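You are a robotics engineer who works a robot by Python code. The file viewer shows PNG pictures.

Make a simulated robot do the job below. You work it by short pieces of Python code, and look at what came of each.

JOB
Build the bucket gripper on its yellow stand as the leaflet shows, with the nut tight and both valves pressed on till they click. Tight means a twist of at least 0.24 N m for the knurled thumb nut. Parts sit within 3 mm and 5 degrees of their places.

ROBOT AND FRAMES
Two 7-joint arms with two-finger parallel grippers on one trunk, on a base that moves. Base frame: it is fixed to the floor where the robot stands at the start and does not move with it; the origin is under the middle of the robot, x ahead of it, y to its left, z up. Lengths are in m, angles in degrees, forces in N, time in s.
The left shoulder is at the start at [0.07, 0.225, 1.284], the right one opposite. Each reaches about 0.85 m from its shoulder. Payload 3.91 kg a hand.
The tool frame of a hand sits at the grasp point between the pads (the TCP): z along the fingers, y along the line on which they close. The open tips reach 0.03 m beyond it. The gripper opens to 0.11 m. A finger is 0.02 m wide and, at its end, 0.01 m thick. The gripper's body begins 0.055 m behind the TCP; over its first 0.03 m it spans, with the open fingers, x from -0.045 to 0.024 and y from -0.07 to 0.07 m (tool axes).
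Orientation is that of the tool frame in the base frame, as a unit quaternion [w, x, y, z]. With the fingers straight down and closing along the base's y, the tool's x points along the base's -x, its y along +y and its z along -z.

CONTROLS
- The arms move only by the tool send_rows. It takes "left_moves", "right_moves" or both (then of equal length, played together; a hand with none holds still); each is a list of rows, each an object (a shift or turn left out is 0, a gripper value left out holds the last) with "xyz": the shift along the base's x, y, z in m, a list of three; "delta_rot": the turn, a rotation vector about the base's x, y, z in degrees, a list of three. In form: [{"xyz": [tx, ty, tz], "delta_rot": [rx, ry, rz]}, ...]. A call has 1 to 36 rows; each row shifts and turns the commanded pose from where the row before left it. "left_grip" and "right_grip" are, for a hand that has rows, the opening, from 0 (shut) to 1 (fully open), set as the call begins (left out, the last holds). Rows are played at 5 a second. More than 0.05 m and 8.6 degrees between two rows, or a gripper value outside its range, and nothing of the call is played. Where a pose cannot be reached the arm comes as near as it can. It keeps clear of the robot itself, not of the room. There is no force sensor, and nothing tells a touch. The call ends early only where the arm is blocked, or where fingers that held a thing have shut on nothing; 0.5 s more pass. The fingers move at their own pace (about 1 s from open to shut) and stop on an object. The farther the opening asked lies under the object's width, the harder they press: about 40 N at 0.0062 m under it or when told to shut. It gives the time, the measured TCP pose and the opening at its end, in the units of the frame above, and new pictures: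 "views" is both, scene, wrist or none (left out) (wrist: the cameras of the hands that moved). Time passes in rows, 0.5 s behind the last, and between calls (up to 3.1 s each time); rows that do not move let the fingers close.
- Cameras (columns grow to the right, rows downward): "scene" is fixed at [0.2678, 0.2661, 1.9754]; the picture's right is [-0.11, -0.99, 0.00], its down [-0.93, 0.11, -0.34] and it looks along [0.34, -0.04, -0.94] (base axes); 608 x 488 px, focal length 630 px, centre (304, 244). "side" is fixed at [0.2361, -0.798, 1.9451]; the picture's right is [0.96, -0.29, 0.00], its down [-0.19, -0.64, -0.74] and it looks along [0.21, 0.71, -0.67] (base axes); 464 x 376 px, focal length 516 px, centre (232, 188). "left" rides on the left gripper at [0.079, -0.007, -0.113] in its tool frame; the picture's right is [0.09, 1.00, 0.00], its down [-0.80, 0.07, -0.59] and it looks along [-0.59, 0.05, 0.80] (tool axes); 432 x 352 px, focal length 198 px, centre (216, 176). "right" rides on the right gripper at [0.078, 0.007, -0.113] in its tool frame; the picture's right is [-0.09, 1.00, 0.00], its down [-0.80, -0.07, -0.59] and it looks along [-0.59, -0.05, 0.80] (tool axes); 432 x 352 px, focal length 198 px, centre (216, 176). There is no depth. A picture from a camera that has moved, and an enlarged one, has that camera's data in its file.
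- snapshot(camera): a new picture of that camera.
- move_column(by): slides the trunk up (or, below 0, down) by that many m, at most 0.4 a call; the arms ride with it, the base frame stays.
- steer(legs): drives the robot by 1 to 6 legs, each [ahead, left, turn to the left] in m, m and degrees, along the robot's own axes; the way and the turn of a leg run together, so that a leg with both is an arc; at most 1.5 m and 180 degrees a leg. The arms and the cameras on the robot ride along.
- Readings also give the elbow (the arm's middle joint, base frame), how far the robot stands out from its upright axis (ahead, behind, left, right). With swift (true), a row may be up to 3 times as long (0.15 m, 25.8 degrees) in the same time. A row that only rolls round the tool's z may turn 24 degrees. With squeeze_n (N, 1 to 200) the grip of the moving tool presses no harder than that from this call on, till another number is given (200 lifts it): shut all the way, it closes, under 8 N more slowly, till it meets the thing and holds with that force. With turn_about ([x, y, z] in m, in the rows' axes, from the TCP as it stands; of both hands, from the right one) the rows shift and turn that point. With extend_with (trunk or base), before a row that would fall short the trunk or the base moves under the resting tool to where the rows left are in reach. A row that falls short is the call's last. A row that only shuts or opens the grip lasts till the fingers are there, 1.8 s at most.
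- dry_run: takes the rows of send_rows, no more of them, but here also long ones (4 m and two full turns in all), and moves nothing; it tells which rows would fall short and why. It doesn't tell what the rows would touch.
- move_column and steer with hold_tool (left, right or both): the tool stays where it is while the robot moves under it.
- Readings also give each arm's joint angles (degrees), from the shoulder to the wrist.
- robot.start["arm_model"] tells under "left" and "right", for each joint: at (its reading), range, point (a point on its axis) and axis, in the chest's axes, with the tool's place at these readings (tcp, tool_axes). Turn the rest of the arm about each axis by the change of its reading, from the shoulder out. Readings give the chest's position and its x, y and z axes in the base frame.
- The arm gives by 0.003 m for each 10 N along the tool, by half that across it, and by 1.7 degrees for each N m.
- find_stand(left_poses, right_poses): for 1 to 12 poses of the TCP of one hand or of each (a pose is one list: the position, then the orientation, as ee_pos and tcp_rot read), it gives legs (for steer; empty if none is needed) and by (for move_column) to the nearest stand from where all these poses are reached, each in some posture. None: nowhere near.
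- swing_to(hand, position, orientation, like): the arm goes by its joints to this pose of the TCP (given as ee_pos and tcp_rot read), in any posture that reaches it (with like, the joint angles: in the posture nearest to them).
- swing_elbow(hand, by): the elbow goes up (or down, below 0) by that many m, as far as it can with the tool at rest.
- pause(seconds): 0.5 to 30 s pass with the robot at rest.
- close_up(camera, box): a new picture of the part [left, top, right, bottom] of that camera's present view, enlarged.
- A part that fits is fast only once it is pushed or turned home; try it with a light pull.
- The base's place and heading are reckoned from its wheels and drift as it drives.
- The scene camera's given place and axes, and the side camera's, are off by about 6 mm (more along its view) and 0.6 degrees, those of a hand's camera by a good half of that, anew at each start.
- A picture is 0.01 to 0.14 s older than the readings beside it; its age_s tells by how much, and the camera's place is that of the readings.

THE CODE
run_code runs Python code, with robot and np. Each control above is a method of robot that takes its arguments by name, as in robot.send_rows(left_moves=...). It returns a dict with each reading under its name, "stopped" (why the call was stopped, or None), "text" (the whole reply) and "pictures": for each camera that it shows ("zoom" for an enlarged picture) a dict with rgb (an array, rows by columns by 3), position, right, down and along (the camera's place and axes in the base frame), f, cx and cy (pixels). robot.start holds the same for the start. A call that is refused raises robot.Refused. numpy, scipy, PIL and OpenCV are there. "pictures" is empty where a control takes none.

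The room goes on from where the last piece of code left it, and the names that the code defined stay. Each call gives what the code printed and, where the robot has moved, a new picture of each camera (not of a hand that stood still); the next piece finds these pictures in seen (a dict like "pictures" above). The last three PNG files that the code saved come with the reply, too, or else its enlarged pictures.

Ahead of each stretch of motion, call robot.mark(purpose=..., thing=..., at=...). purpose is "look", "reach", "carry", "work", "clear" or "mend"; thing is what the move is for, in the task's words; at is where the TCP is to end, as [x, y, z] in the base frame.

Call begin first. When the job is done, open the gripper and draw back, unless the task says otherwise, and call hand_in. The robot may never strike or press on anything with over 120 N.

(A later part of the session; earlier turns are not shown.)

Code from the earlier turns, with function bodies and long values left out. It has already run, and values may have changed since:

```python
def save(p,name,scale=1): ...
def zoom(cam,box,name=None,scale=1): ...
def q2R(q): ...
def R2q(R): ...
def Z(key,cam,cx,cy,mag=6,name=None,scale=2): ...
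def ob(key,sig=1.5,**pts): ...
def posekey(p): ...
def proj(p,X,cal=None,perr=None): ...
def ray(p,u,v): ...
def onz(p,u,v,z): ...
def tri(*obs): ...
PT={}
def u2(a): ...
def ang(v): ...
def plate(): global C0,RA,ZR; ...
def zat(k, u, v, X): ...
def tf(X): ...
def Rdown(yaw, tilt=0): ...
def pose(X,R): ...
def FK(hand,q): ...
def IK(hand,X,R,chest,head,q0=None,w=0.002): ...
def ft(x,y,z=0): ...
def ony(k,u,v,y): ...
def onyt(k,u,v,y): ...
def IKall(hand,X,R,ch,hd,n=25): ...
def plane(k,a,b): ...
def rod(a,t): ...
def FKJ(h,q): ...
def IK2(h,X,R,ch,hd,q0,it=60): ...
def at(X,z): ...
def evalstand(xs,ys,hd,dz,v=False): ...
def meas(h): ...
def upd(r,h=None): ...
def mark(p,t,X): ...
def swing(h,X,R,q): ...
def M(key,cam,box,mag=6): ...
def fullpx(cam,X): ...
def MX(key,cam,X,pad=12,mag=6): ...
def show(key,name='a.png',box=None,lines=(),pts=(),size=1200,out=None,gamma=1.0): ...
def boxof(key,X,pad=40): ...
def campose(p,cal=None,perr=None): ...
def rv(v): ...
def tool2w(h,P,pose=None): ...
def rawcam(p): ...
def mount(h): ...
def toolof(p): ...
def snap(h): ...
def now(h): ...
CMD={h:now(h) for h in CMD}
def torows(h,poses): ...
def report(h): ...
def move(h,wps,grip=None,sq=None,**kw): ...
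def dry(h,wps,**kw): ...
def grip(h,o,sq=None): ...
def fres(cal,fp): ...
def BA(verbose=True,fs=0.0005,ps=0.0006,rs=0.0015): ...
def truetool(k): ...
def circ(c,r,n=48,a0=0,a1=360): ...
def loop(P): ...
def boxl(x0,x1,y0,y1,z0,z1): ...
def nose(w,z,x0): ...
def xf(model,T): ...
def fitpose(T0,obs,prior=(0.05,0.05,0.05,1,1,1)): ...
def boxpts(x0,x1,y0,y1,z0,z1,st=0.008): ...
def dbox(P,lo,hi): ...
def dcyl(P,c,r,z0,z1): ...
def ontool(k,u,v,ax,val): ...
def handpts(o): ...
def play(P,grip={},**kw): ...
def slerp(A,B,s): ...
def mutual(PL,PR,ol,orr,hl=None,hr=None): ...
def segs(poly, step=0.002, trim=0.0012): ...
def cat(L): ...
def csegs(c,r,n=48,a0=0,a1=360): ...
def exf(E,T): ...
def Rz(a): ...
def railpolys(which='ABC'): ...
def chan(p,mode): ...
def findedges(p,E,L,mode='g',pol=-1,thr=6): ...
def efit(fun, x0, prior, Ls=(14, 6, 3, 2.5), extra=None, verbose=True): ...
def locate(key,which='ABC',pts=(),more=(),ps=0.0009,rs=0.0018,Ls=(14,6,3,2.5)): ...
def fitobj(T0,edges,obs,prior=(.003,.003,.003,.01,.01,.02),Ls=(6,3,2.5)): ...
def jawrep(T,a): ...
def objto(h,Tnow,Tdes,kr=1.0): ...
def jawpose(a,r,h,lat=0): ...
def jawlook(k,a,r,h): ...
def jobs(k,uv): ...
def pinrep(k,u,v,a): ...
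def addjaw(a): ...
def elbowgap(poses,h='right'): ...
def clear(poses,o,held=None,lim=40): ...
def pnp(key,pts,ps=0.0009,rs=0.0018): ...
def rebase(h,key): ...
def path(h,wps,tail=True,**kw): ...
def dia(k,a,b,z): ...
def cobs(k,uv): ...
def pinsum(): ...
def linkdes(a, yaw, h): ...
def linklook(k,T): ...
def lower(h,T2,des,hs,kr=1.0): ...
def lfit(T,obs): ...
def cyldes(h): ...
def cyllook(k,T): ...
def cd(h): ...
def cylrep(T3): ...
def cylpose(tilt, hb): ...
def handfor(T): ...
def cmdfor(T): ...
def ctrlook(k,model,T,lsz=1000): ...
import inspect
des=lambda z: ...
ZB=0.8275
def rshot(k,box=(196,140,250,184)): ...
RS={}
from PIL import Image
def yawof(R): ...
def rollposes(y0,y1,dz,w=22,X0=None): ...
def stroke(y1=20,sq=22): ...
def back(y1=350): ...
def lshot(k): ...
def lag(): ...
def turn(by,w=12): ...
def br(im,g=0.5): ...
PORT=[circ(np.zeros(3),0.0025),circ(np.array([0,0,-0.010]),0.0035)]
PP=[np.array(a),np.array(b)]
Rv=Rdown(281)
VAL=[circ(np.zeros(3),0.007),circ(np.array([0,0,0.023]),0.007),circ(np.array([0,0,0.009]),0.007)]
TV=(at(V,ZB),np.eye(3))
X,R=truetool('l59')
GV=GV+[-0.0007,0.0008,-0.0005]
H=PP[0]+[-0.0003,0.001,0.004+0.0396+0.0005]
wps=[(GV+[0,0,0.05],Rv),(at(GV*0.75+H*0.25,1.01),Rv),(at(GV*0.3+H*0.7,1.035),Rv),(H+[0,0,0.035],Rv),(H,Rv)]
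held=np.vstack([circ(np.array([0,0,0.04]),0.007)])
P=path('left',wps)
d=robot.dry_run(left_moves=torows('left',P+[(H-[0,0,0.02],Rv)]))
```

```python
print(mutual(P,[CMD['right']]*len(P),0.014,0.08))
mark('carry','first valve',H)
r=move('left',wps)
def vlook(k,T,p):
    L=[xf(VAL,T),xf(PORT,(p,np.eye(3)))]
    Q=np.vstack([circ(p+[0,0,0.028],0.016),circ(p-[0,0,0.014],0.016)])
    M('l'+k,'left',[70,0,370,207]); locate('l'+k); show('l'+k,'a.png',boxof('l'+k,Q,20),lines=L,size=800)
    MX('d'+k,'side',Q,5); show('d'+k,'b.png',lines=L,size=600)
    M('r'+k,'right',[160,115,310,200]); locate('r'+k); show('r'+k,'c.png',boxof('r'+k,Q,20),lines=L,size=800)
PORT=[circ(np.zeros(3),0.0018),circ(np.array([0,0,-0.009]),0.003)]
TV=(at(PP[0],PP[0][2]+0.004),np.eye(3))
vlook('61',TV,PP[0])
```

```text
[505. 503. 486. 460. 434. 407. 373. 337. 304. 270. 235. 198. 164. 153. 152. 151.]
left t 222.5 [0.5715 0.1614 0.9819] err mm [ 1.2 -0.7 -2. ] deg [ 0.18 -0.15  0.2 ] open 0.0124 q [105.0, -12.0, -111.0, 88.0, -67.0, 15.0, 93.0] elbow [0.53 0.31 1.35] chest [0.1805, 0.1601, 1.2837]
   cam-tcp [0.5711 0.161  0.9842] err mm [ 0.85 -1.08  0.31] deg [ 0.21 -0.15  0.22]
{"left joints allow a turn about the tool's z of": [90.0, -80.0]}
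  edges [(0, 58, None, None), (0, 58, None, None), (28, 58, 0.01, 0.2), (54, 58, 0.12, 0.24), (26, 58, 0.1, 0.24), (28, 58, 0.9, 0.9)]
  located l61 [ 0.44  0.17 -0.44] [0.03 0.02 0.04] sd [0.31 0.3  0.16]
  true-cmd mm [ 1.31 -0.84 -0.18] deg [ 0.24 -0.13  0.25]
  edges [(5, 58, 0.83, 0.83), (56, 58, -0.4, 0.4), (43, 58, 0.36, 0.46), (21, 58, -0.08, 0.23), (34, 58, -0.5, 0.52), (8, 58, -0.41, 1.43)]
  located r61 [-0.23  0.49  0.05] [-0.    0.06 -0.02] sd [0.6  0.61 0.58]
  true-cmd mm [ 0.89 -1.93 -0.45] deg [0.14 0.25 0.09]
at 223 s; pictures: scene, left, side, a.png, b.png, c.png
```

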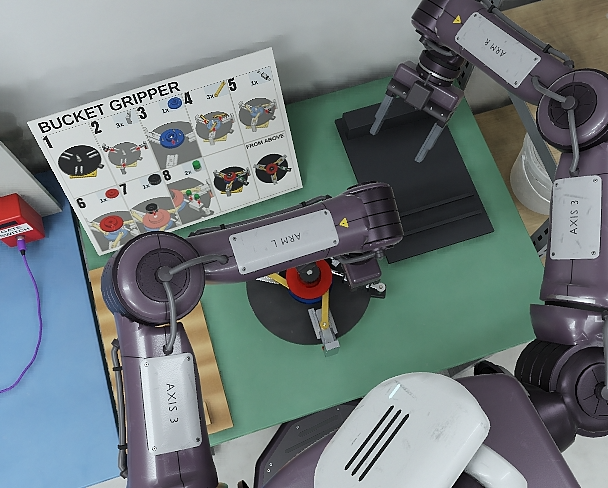

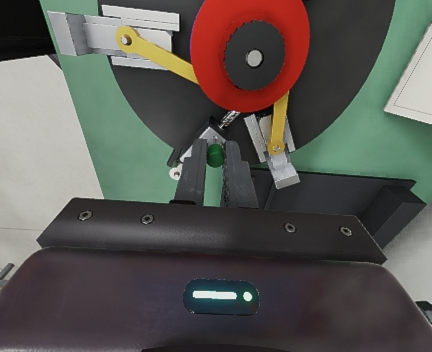

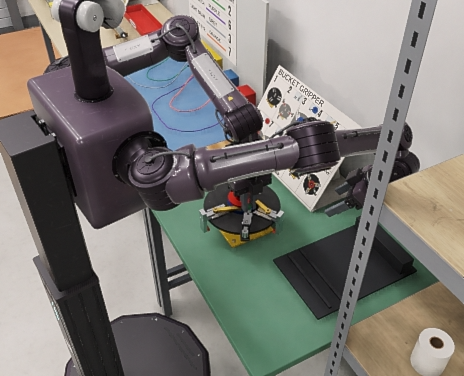

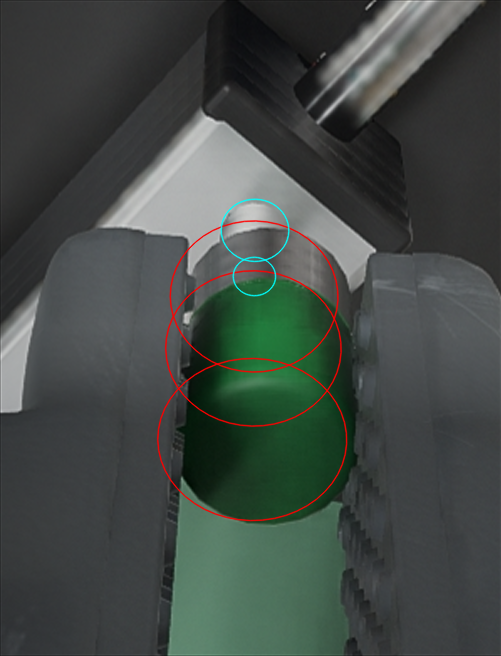

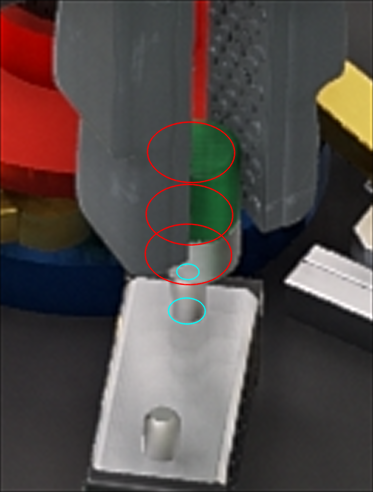

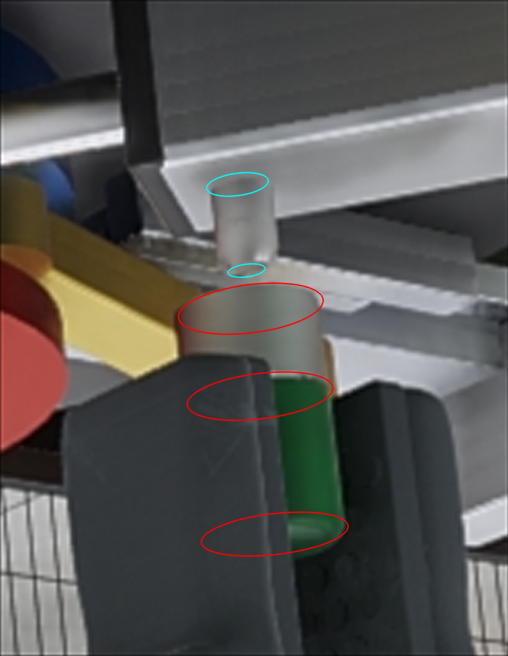

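```python
def rshot2(k): return rshot(k,box=(236,135,290,179))
rshot2('61')
T2=(TV[0]+[0.0011,0,0.0003],np.eye(3))
p=PP[0]; desv=lambda d:(p+[0,0,d],np.eye(3))
mark('carry','first valve',objto('left',T2,desv(-0.0035),0)[0])
lower('left',T2,desv,[0.003,0.0012,-0.0005,-0.0022,-0.0035],kr=0)
T3=desv(-0.0035); rshot2('62')
vlook('62',T3,p)
```

```text
left t 223.6 [0.5697 0.161  0.9786] err mm [ 0.5 -1.1  2.5] deg [ 0.28 -0.38  0.2 ] open 0.0124 q [104.0, -13.0, -111.0, 88.0, -66.0, 14.0, 94.0] elbow [0.53 0.31 1.35] chest [0.1806, 0.1602, 1.2838]
   cam-tcp [0.5708 0.1612 0.9778] err mm [ 1.58 -0.83  1.76] deg [ 0.23 -0.35  0.23]
{"left joints allow a turn about the tool's z of": [90.0, -80.0]}
  edges [(0, 58, None, None), (0, 58, None, None), (26, 58, -0.08, 0.2), (55, 58, 0.14, 0.29), (26, 58, 0.11, 0.18), (28, 58, 1.07, 1.07)]
  located l62 [-0.55 -0.04 -0.47] [0.03 0.09 0.04] sd [0.3  0.29 0.16]
  true-cmd mm [ 0.91 -0.79  1.22] deg [ 0.27 -0.26  0.27]
  edges [(5, 58, 0.61, 0.61), (56, 58, -0.41, 0.41), (42, 58, 0.38, 0.48), (21, 58, -0.08, 0.1), (32, 58, -0.63, 0.63), (3, 58, 1.17, 1.17)]
  located r62 [-0.16  0.41  0.07] [ 0.01  0.05 -0.02] sd [0.6  0.6  0.57]
  true-cmd mm [ 1.06 -2.02 -0.43] deg [0.15 0.23 0.1 ]
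at 224 s; pictures: scene, left, side, a.png, b.png, c.png
```

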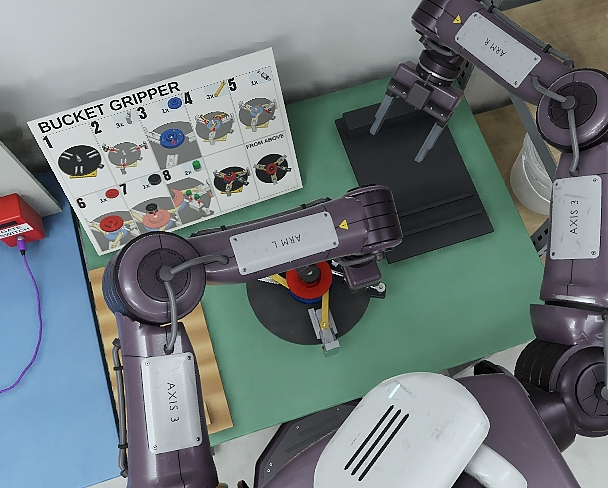

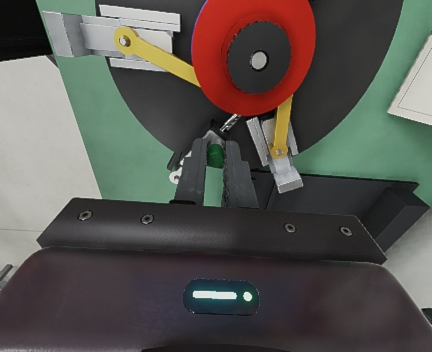

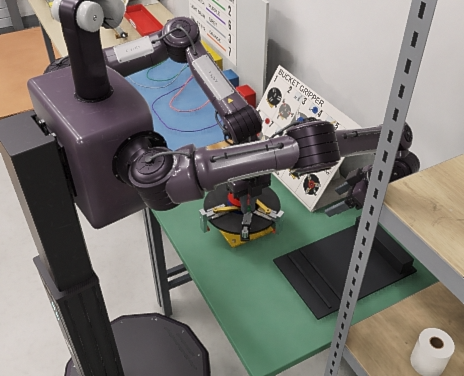

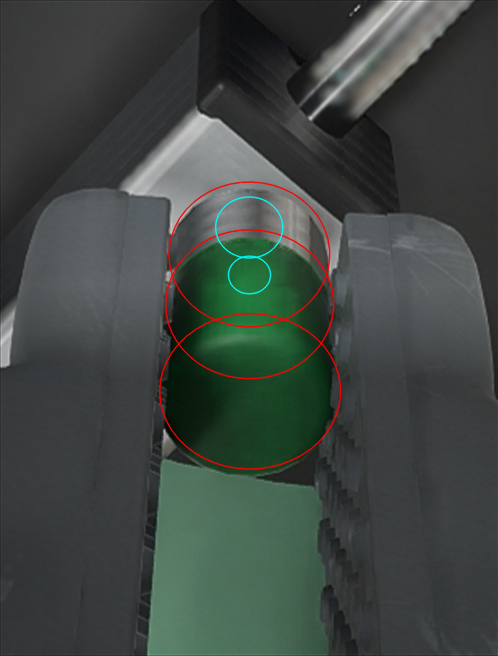

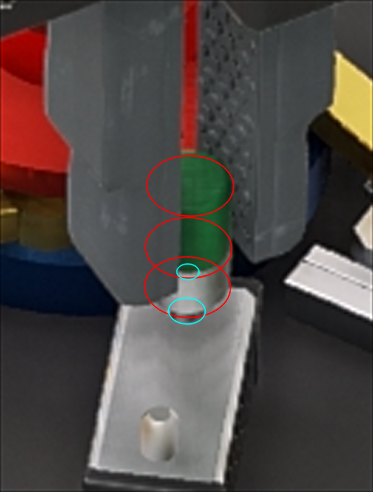

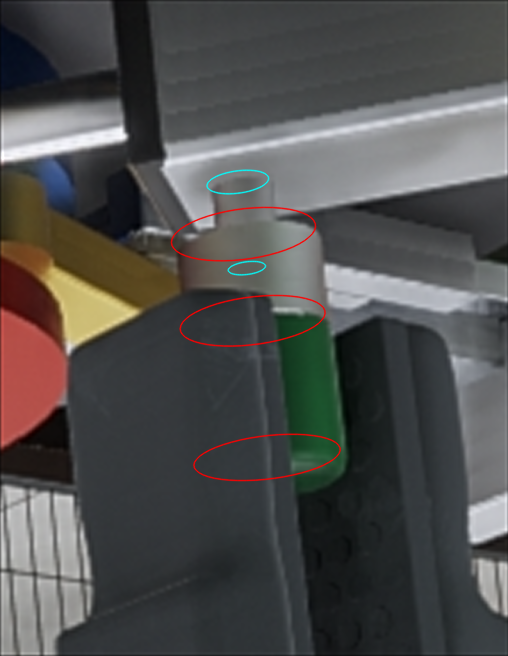

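```python
c0=CMD['left'][0].copy()
mark('work','first valve',c0-[0,0,0.0085])
r=play({'left':[(c0-[0,0,d],Rv) for d in (0.0015,0.0032,0.005,0.0065,0.0077,0.0085)]})
rshot2('63')
vlook('63',desv(-0.009),p)
Image.fromarray(np.hstack([RS[k][0] for k in ('62','63')])).resize((1728,704),Image.LANCZOS).save('b.png')
```

```text
left t 225.1 [0.57   0.1607 0.9716] err mm [ 0.8 -1.4  4. ] deg [-0.04 -0.41  0.2 ] open 0.0124 q [104.0, -13.0, -112.0, 88.0, -66.0, 13.0, 94.0] elbow [0.53 0.31 1.34] chest [0.1802, 0.1601, 1.2838]
   cam-tcp [0.5703 0.1613 0.9716] err mm [ 1.08 -0.78  4.04] deg [ 0.15 -0.53  0.27]
{"left joints allow a turn about the tool's z of": [80.0, -80.0]}
  edges [(0, 58, None, None), (0, 58, None, None), (27, 58, -0.32, 0.33), (54, 58, 0.05, 0.12), (9, 58, 1.1, 1.92), (34, 58, 0.27, 0.33)]
  located l63 [-0.24  0.3  -0.42] [ 0.02  0.07 -0.1 ] sd [0.29 0.28 0.15]
  true-cmd mm [ 0.58 -0.47  3.56] deg [ 0.17 -0.46  0.17]
  edges [(5, 58, 0.77, 0.77), (56, 58, -0.45, 0.45), (39, 58, 0.22, 0.44), (21, 58, -0.15, 0.18), (8, 58, -1.16, 1.16), (1, 58, 0.96, 1.86)]
  located r63 [-0.16  0.52  0.12] [0.03 0.01 0.  ] sd [0.61 0.61 0.59]
  true-cmd mm [ 0.77 -2.03 -0.34] deg [0.16 0.18 0.11]
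at 225 s; pictures: scene, left, side, a.png, c.png, b.png
```

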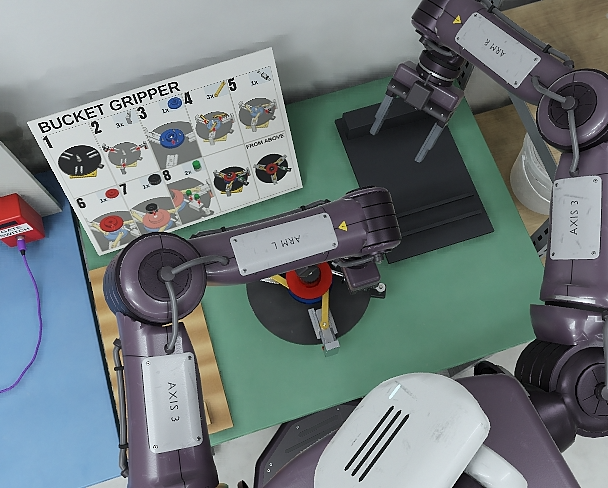

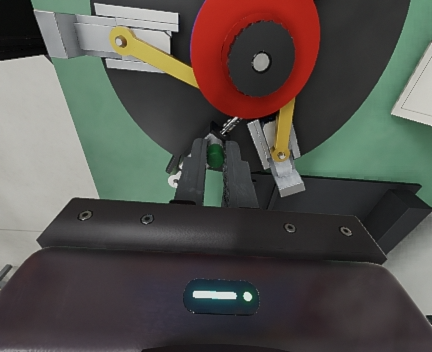

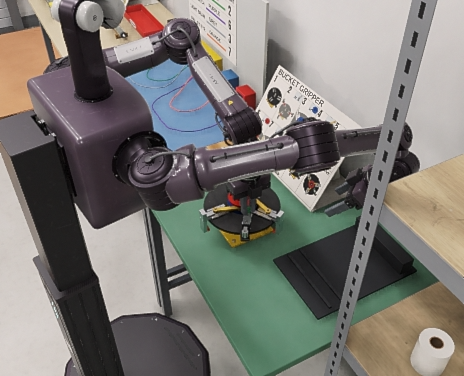

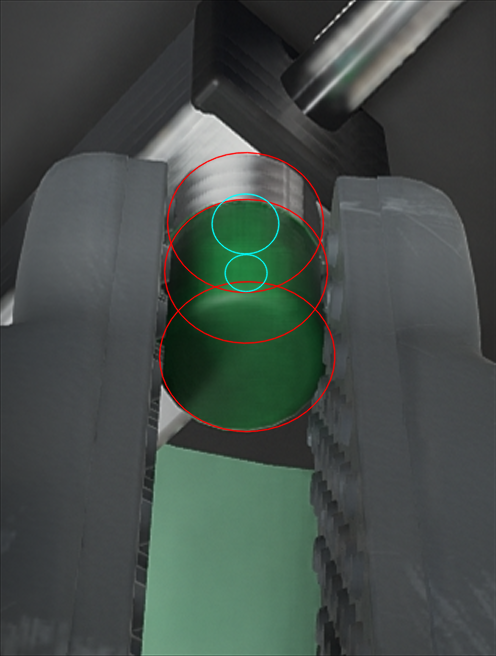

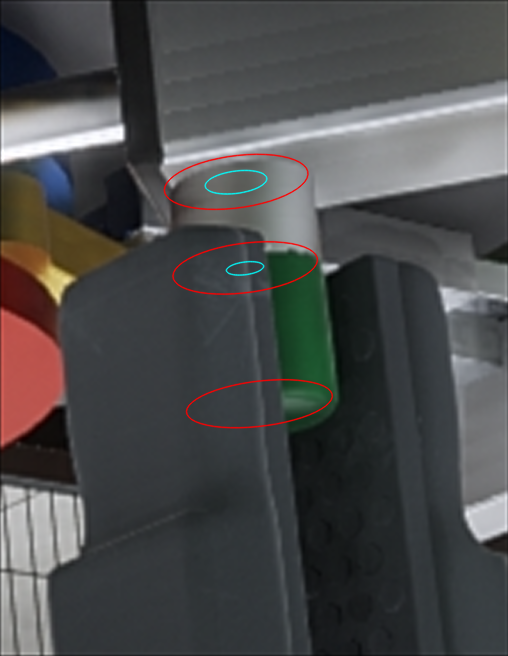

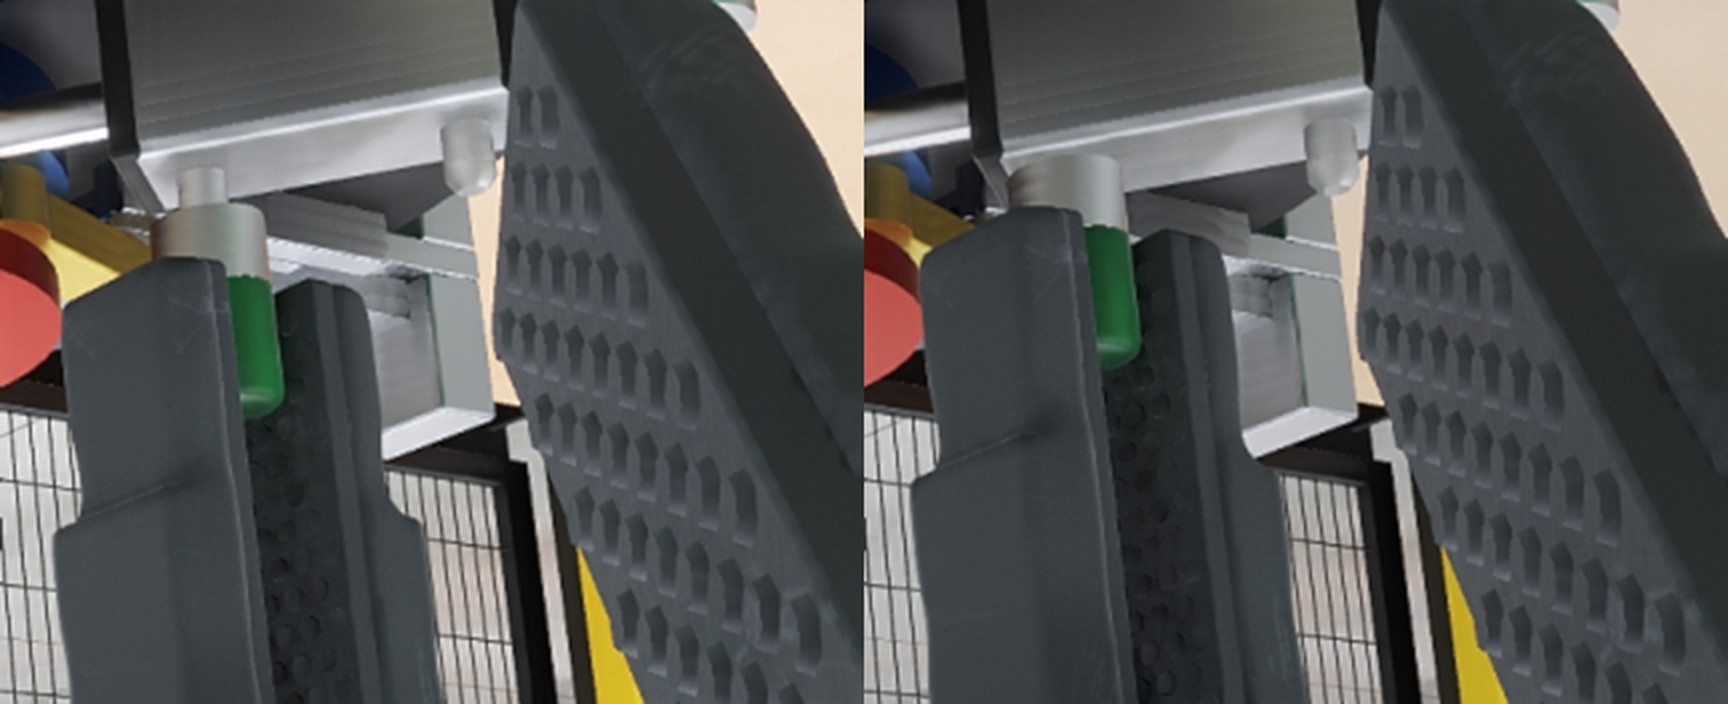

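```python
def rshot3(k,box=(238,138,265,160)): return rshot(k,box=box)
a0=rshot3('63z')
c1=CMD['left'][0].copy()
mark('work','first valve',c1-[0,0,0.004])
r=play({'left':[(c1-[0,0,d],Rv) for d in (0.0015,0.003,0.004)]})
a1=rshot3('64z'); rshot2('64')
vlook('64',desv(-0.009),p)
Image.fromarray(np.hstack([a0,a1])).resize((1728,704),Image.LANCZOS).save('b.png')
```

```text
left t 225.7 [0.57   0.1607 0.9715] err mm [ 0.8 -1.4  7.9] deg [ 0.05 -0.48  0.2 ] open 0.0124 q [103.0, -13.0, -112.0, 88.0, -66.0, 13.0, 93.0] elbow [0.53 0.31 1.34] chest [0.1808, 0.1616, 1.2842]
   cam-tcp [0.5703 0.1613 0.9715] err mm [ 1.09 -0.77  7.96] deg [ 0.15 -0.58  0.29]
{"left joints allow a turn about the tool's z of": [80.0, -80.0]}
  edges [(0, 58, None, None), (0, 58, None, None), (27, 58, -0.32, 0.36), (54, 58, 0.08, 0.17), (9, 58, 1.07, 2.01), (34, 58, 0.24, 0.27)]
  located l64 [-0.31  0.3  -0.36] [ 0.02  0.06 -0.1 ] sd [0.29 0.28 0.14]
  true-cmd mm [ 0.53 -0.47  7.55] deg [ 0.17 -0.51  0.18]
  edges [(5, 58, 0.65, 0.73), (56, 58, -0.41, 0.41), (38, 58, 0.35, 0.39), (21, 58, 0.05, 0.25), (11, 58, -0.64, 0.64), (1, 58, 1.36, 2.13)]
  located r64 [ 0.05 -0.16 -0.04] [0.01 0.03 0.02] sd [0.61 0.59 0.58]
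  true-cmd mm [-0.23 -1.04 -0.92] deg [0.15 0.3  0.13]
at 226 s; pictures: scene, side, a.png, c.png, b.png
```

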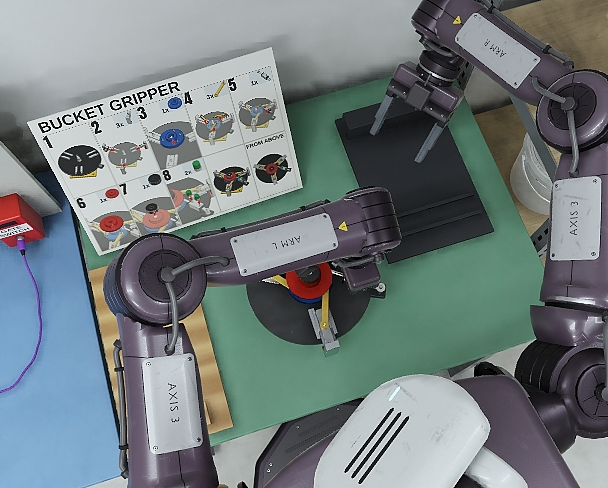

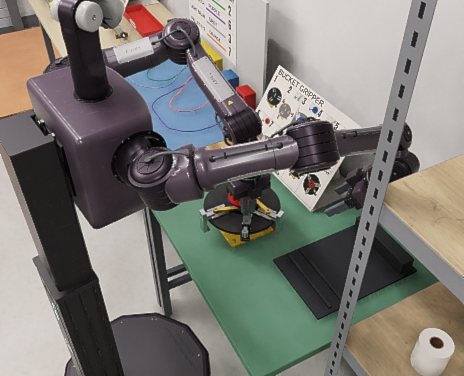

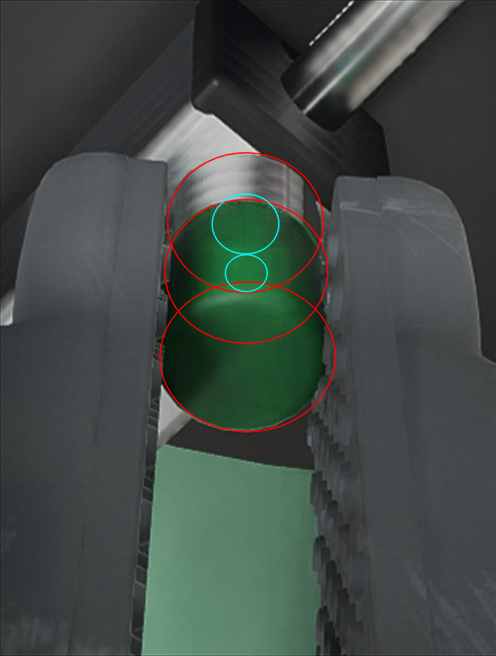

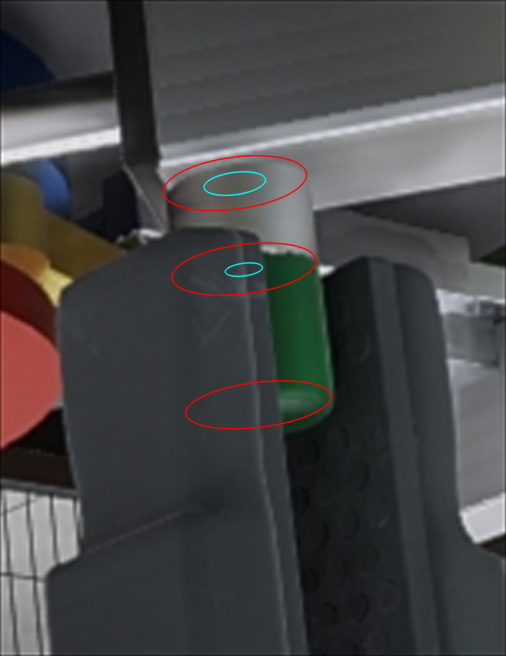

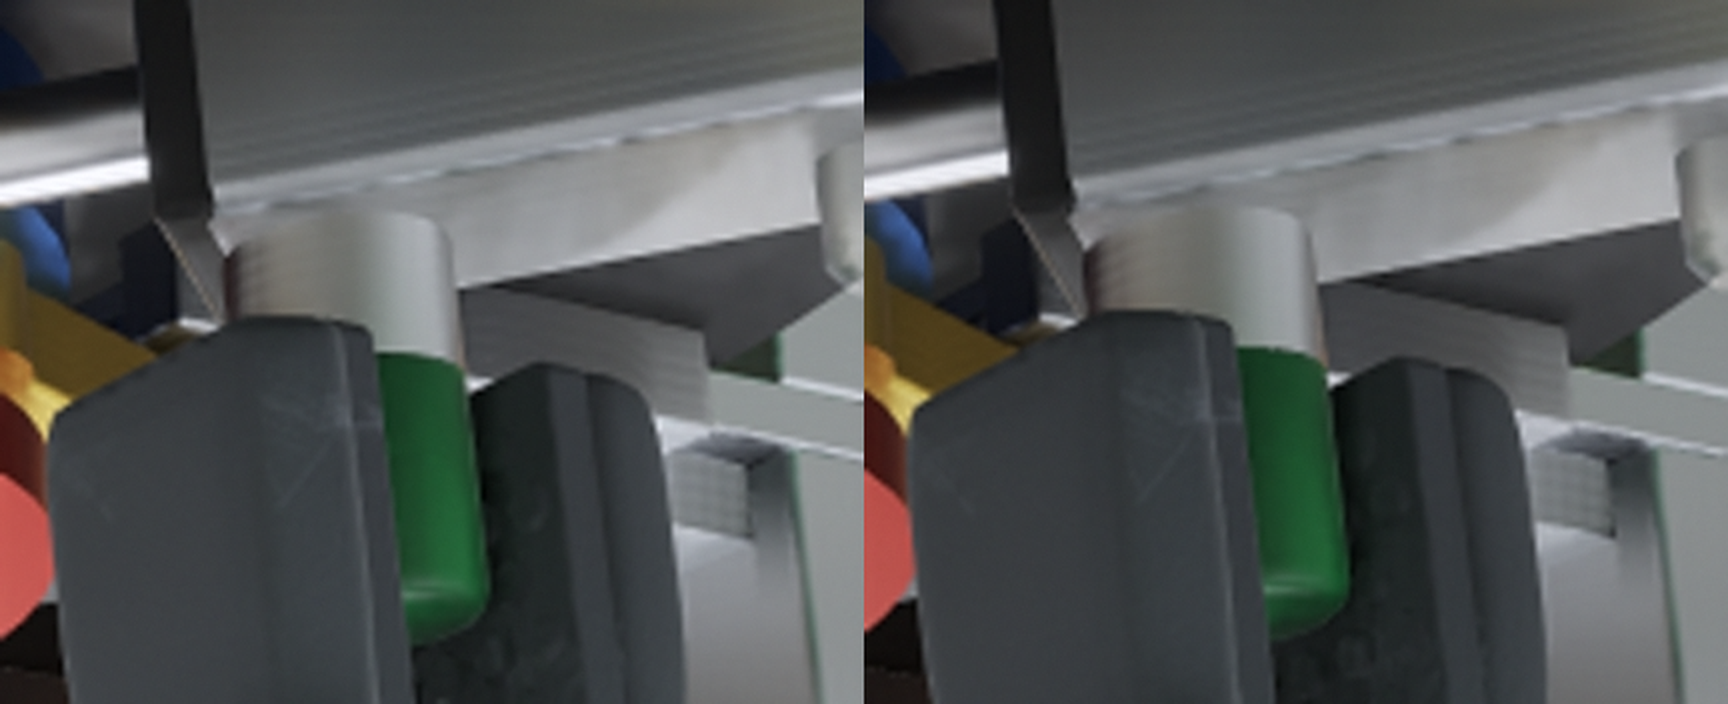

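```python
c2=CMD['left'][0].copy()
mark('work','first valve',c2+[0,0,0.0102])
r=play({'left':[(c2+[0,0,d],Rv) for d in (0.0035,0.007,0.009,0.0102)]})
a2=rshot3('65z'); rshot2('65')
vlook('65',desv(-0.009),p)
Image.fromarray(np.hstack([a1,a2])).resize((1728,704),Image.LANCZOS).save('b.png')
Image.fromarray(np.hstack([RS[k][0] for k in ('64','65')])).resize((1728,704),Image.LANCZOS).save('c.png')
```

```text
left t 226.8 [0.5704 0.1616 0.9723] err mm [ 1.2 -0.5 -1.5] deg [ 0.18 -0.15  0.2 ] open 0.0124 q [104.0, -12.0, -111.0, 88.0, -66.0, 14.0, 93.0] elbow [0.53 0.31 1.35] chest [0.1821, 0.1614, 1.2832]
   cam-tcp [0.5695 0.1613 0.9734] err mm [ 0.34 -0.79 -0.37] deg [ 0.07 -0.24  0.15]
{"left joints allow a turn about the tool's z of": [90.0, -80.0]}
  edges [(0, 58, None, None), (0, 58, None, None), (27, 58, -0.17, 0.2), (55, 58, 0.1, 0.23), (10, 58, -0.42, 0.69), (33, 58, 0.27, 0.3)]
  located l65 [-0.    0.69 -0.25] [ 0.04  0.04 -0.07] sd [0.29 0.28 0.15]
  true-cmd mm [ 0.17 -0.05 -0.68] deg [ 0.11 -0.2   0.08]
  edges [(6, 58, 0.47, 0.53), (57, 58, -0.38, 0.38), (42, 58, 0.39, 0.5), (22, 58, -0.04, 0.16), (17, 58, -0.32, 0.46), (1, 58, 1.5, 1.5)]
  located r65 [-0.1   0.03  0.29] [0.06 0.07 0.02] sd [0.62 0.61 0.58]
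  true-cmd mm [ 0.5  -1.38 -0.7 ] deg [0.13 0.31 0.08]
at 227 s; pictures: scene, side, a.png, b.png, c.png
```

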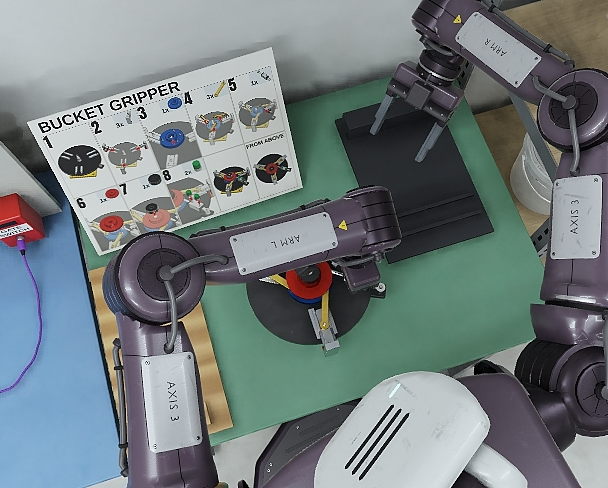

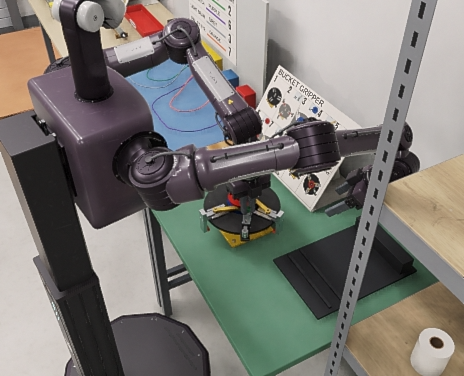

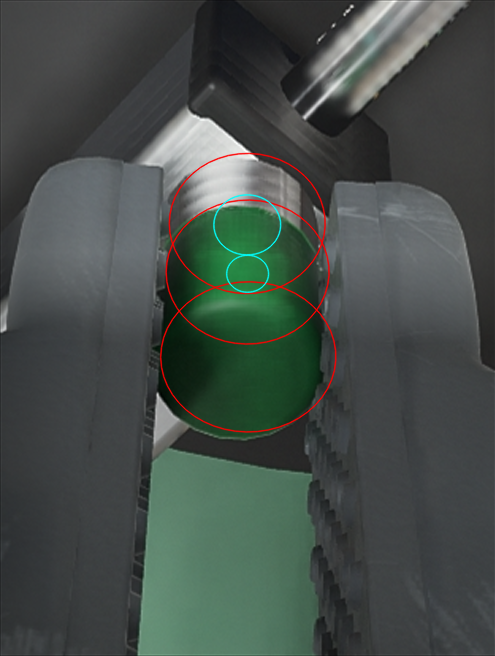

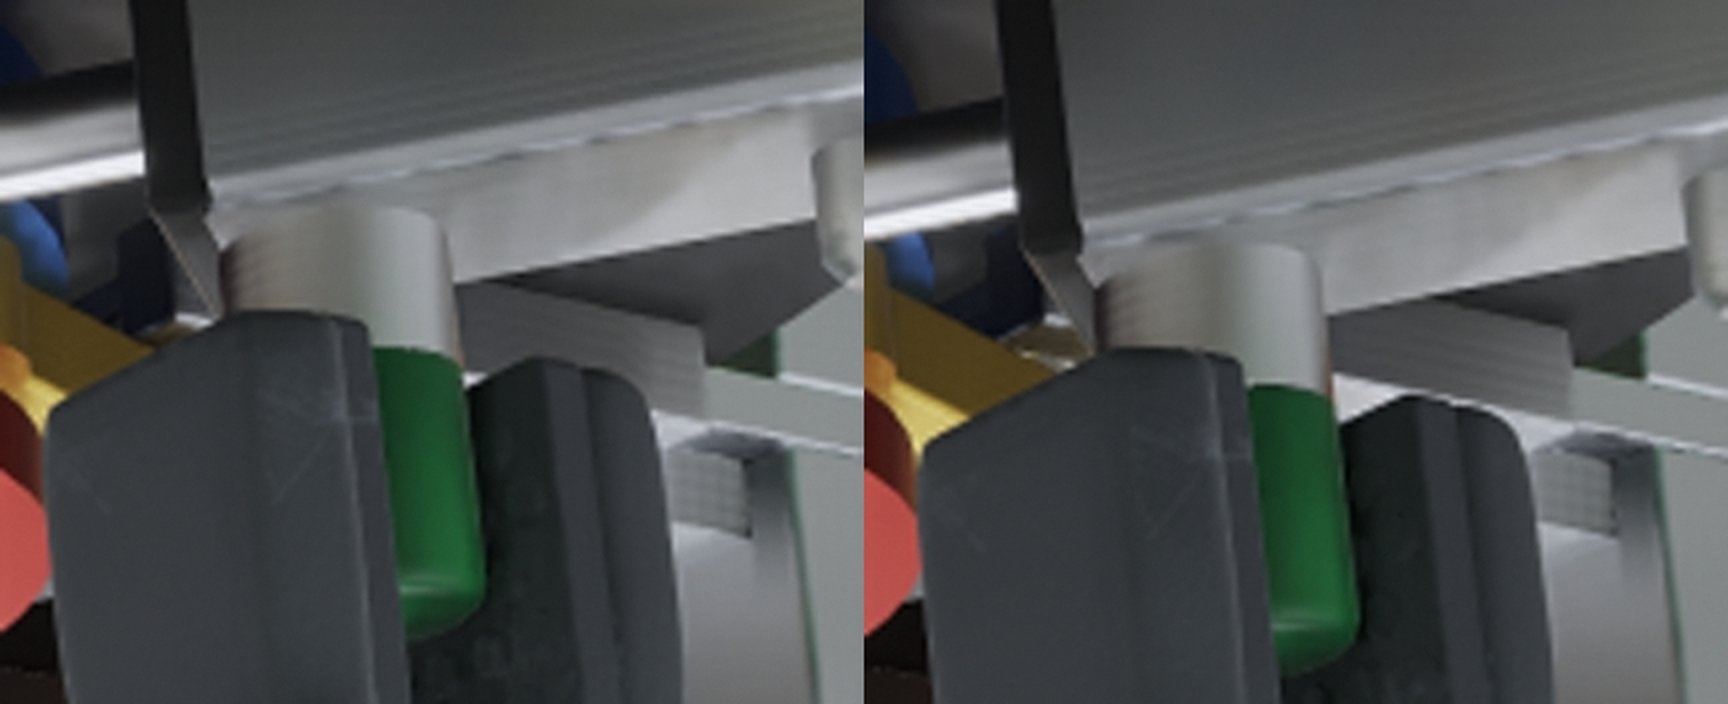

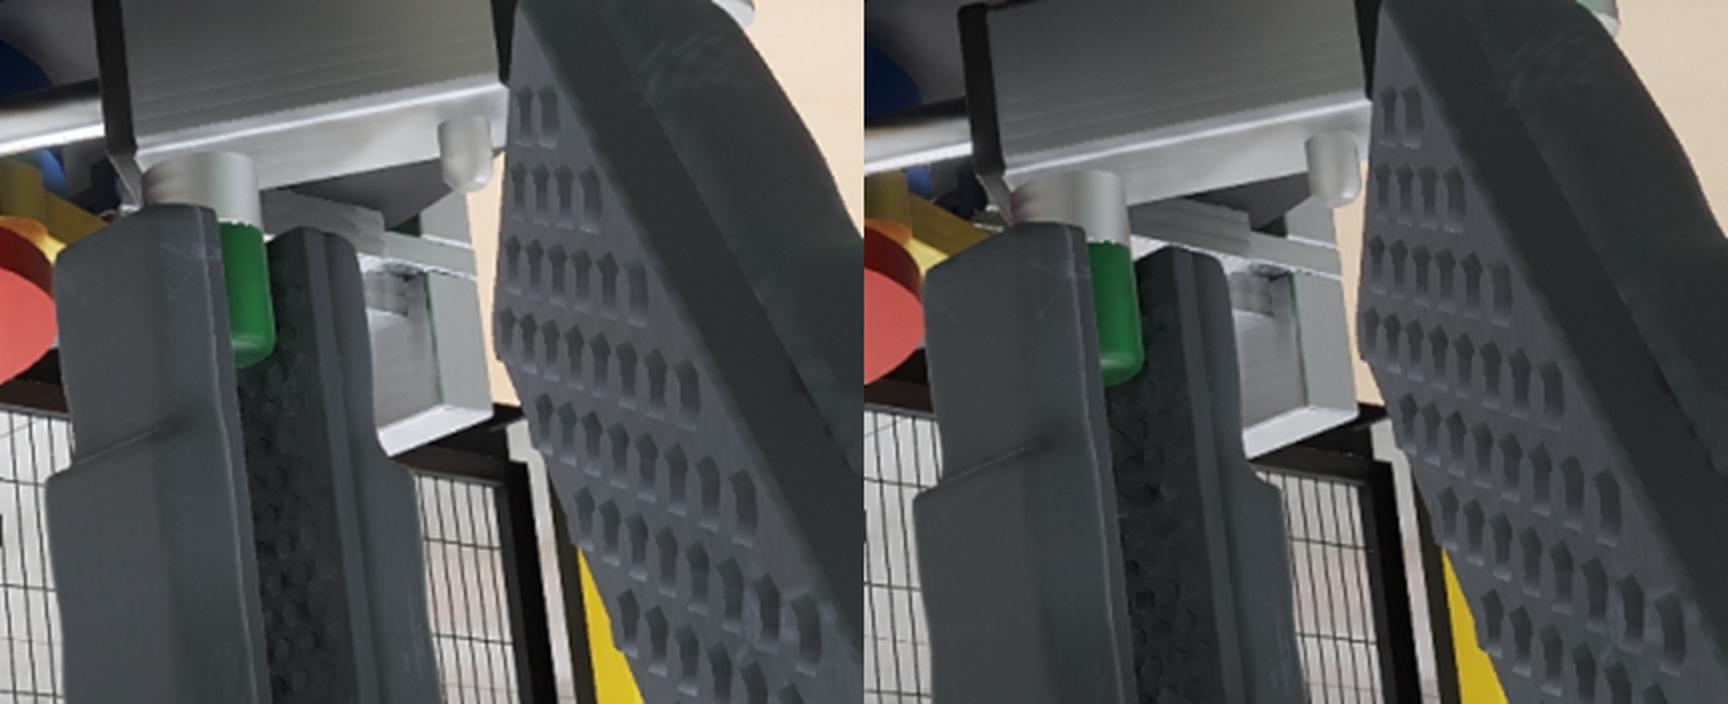

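```python
c3=CMD['left'][0].copy(); Xr=c3-[0,0,0.0027]
mark('work','first valve',Xr)
play({'left':[(c3-[0,0,0.0016],Rv),(Xr,Rv)]})
mark('clear','first valve',Xr+[0,0,0.05])
grip('left',0.028)
V=PT['v1']
GV=at(V,0.8410+0.030+0.0010)+[-0.0009,0.0008,0]
wps=[(Xr+[0,0,0.05],Rv),(at(Xr*0.7+GV*0.3,1.03),Rv),(at(Xr*0.2+GV*0.8,0.99),Rv),(GV+[0,0,0.027],Rv)]
P=path('left',wps); g=clear(P[3:],0.028)
d=robot.dry_run(left_moves=torows('left',P+[(GV,Rv)])); assert 'every row is in reach' in d['text'] and min(g.values(),default=99)>12
mark('reach','second valve',GV)
r=move('left',wps)
TV=(at(V,ZB),np.eye(3))
Q=np.vstack([circ(V,0.03),circ(at(V,ZB),0.03)])
MX('l66','left',Q,8); show('l66','a.png',lines=[xf(VAL,TV)],size=800)
rshot('66',box=(190,155,214,175)); rshot2('66b')
Image.fromarray(np.hstack([RS[k][0] for k in ('66','66b')])).resize((1728,704),Image.LANCZOS).save('c.png')
M('s66','scene',[230,210,395,360])
Q2=np.vstack([circ(q,0.018) for q in PP]+[circ(q-[0,0,0.012],0.018) for q in PP])
show('s66','b.png',boxof('s66',Q2,20),lines=[xf(VAL,desv(-0.009)),xf(PORT,(PP[1],np.eye(3)))],size=900)
```

```text
left t 227.6 [0.5689 0.1615 0.9708] err mm [-0.3 -0.6 -0.3] deg [ 0.18 -0.15  0.2 ] open 0.0124 q [103.0, -12.0, -112.0, 88.0, -66.0, 13.0, 93.0] elbow [0.54 0.31 1.34] chest [0.182, 0.1615, 1.2834]
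   cam-tcp [0.5697 0.1604 0.9724] err mm [ 0.57 -1.65  1.38] deg [ 0.18 -0.22  0.2 ]
{"left joints allow a turn about the tool's z of": [90.0, -80.0]}
left t 228.5 [0.5681 0.1615 0.9708] err mm [-1.1 -0.6 -0.3] deg [ 0.34 -0.13  0.2 ] open 0.0282 q [103.0, -13.0, -112.0, 88.0, -66.0, 14.0, 93.0] elbow [0.53 0.31 1.34] chest [0.1817, 0.1615, 1.2833]
   cam-tcp [0.5691 0.1601 0.9718] err mm [-0.03 -2.01  0.74] deg [ 0.25 -0.12  0.19]
{"left joints allow a turn about the tool's z of": [90.0, -80.0]}
clear {'fingers-stud': 36.2}
left t 232.6 [0.3671 0.5292 0.8987] err mm [ 0.5 -0.1 -0.3] deg [-0.15 -0.18  0.2 ] open 0.0282 q [93.0, 76.0, -123.0, 130.0, -65.0, -18.0, 42.0] elbow [0.29 0.65 1.28] chest [0.1803, 0.165, 1.2845]
   cam-tcp [0.3666 0.5282 0.8996] err mm [ 0.08 -1.09  0.58] deg [-0.16 -0.18  0.11]
{"left joints allow a turn about the tool's z of": [210.0, -130.0]}
at 233 s; pictures: scene, left, side, a.png, c.png, b.png
```

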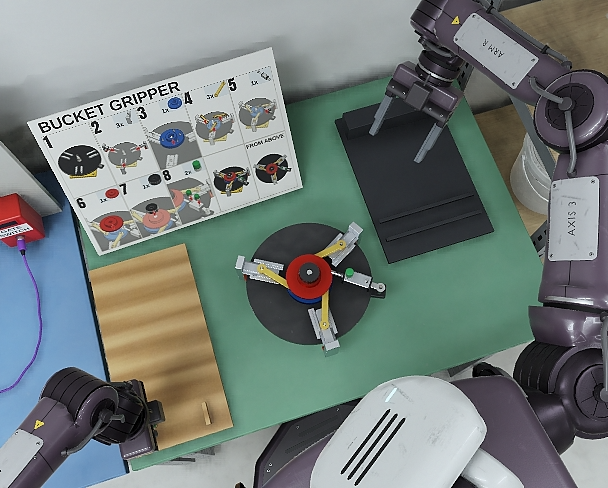

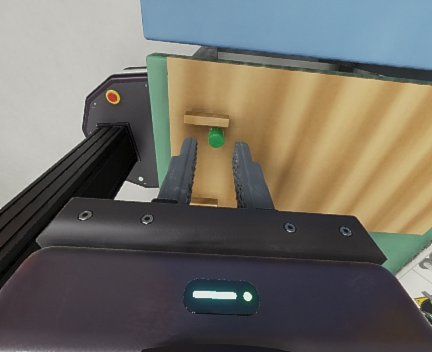

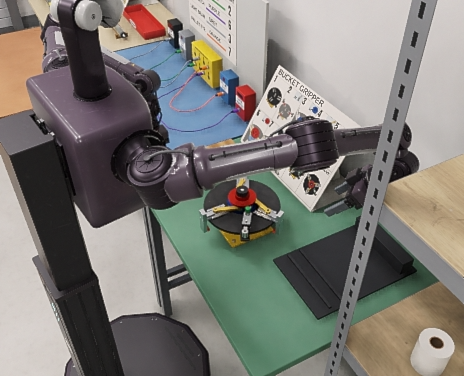

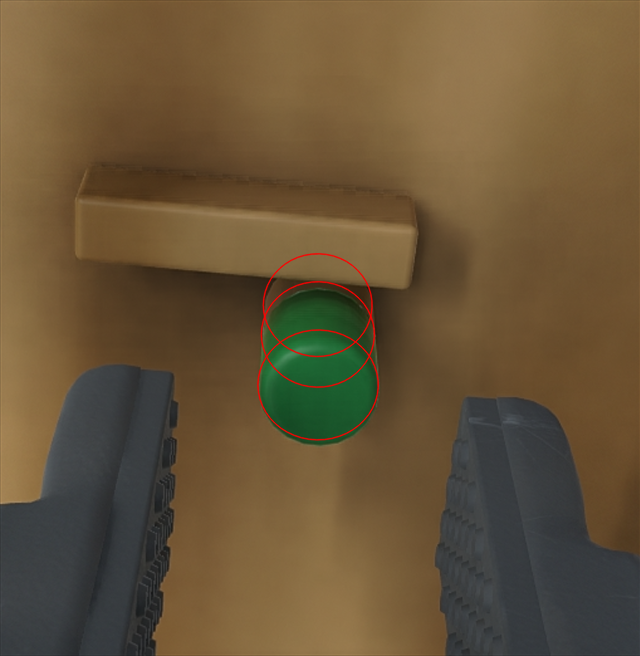

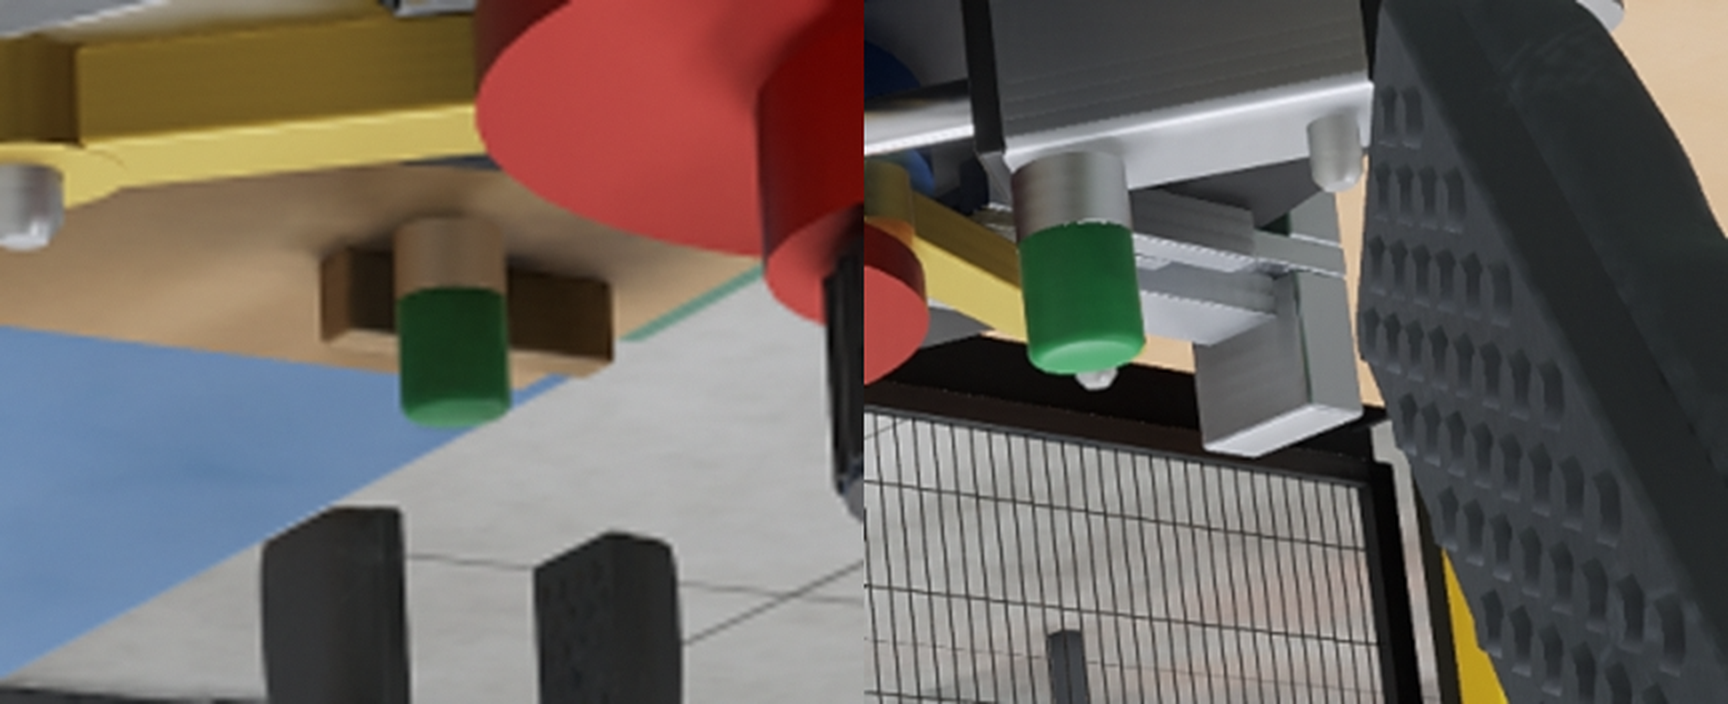

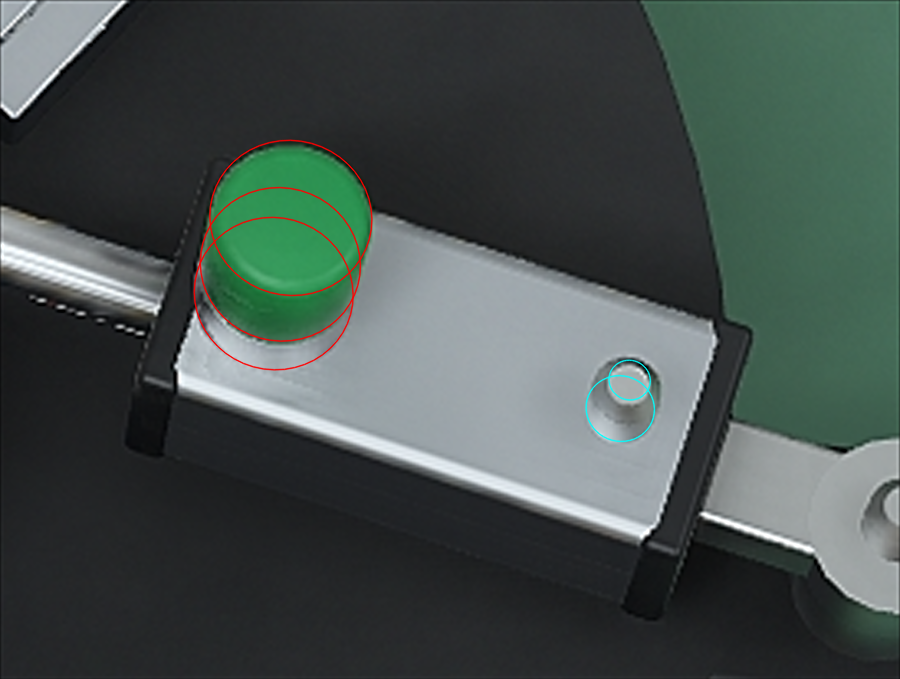

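```python
X,R=truetool('l66'); Xn=onz('l66_',319,391,0.8508); print((R.T@(Xn-X)*1000).round(2),((Xn-X)*1000).round(2))
p2=onz('s66_',628,385,PP[1][2]); print((p2-PP[1])*1000)
dxy=Xn-X; dxy[2]=0
assert np.linalg.norm(dxy)<0.003
GV=GV+dxy
mark('reach','second valve',GV)
move('left',[(GV,Rv)],v=0.03)
r=grip('left',0.0)
M('l67','left',[180,110,252,190]); show('l67','a.png',lines=[xf(VAL,TV)],size=800)
rshot('67',box=(190,155,214,175)); Image.fromarray(br(RS['67'][0],0.7)).resize((864,704),Image.LANCZOS).save('c.png')
```

```text
[-0.16  0.88 48.78] [  1.05  -0.12 -48.78]
[-0.4235  0.2057  0.    ]
left t 233.9 [0.3686 0.5272 0.8705] err mm [ 1.  -2.  -1.5] deg [-0.06 -0.25  0.2 ] open 0.0282 q [89.0, 73.0, -124.0, 126.0, -60.0, -21.0, 40.0] elbow [0.31 0.65 1.27] chest [0.1804, 0.165, 1.2844]
   cam-tcp [0.3686 0.5278 0.8721] err mm [ 0.99 -1.44  0.12] deg [-0.09 -0.25  0.11]
{"left joints allow a turn about the tool's z of": [210.0, -130.0]}
left t 234.8 [0.3684 0.5269 0.8708] err mm [ 0.8 -2.3 -1.2] deg [-0.15 -0.18  0.2 ] open 0.0125 q [89.0, 73.0, -124.0, 126.0, -60.0, -21.0, 40.0] elbow [0.31 0.65 1.27] chest [0.1803, 0.1647, 1.2845]
   cam-tcp [0.3684 0.5275 0.8726] err mm [ 0.78 -1.75  0.57] deg [-0.14 -0.2   0.11]
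{"left joints allow a turn about the tool's z of": [210.0, -130.0]}
at 235 s; pictures: scene, left, side, a.png, c.png
```

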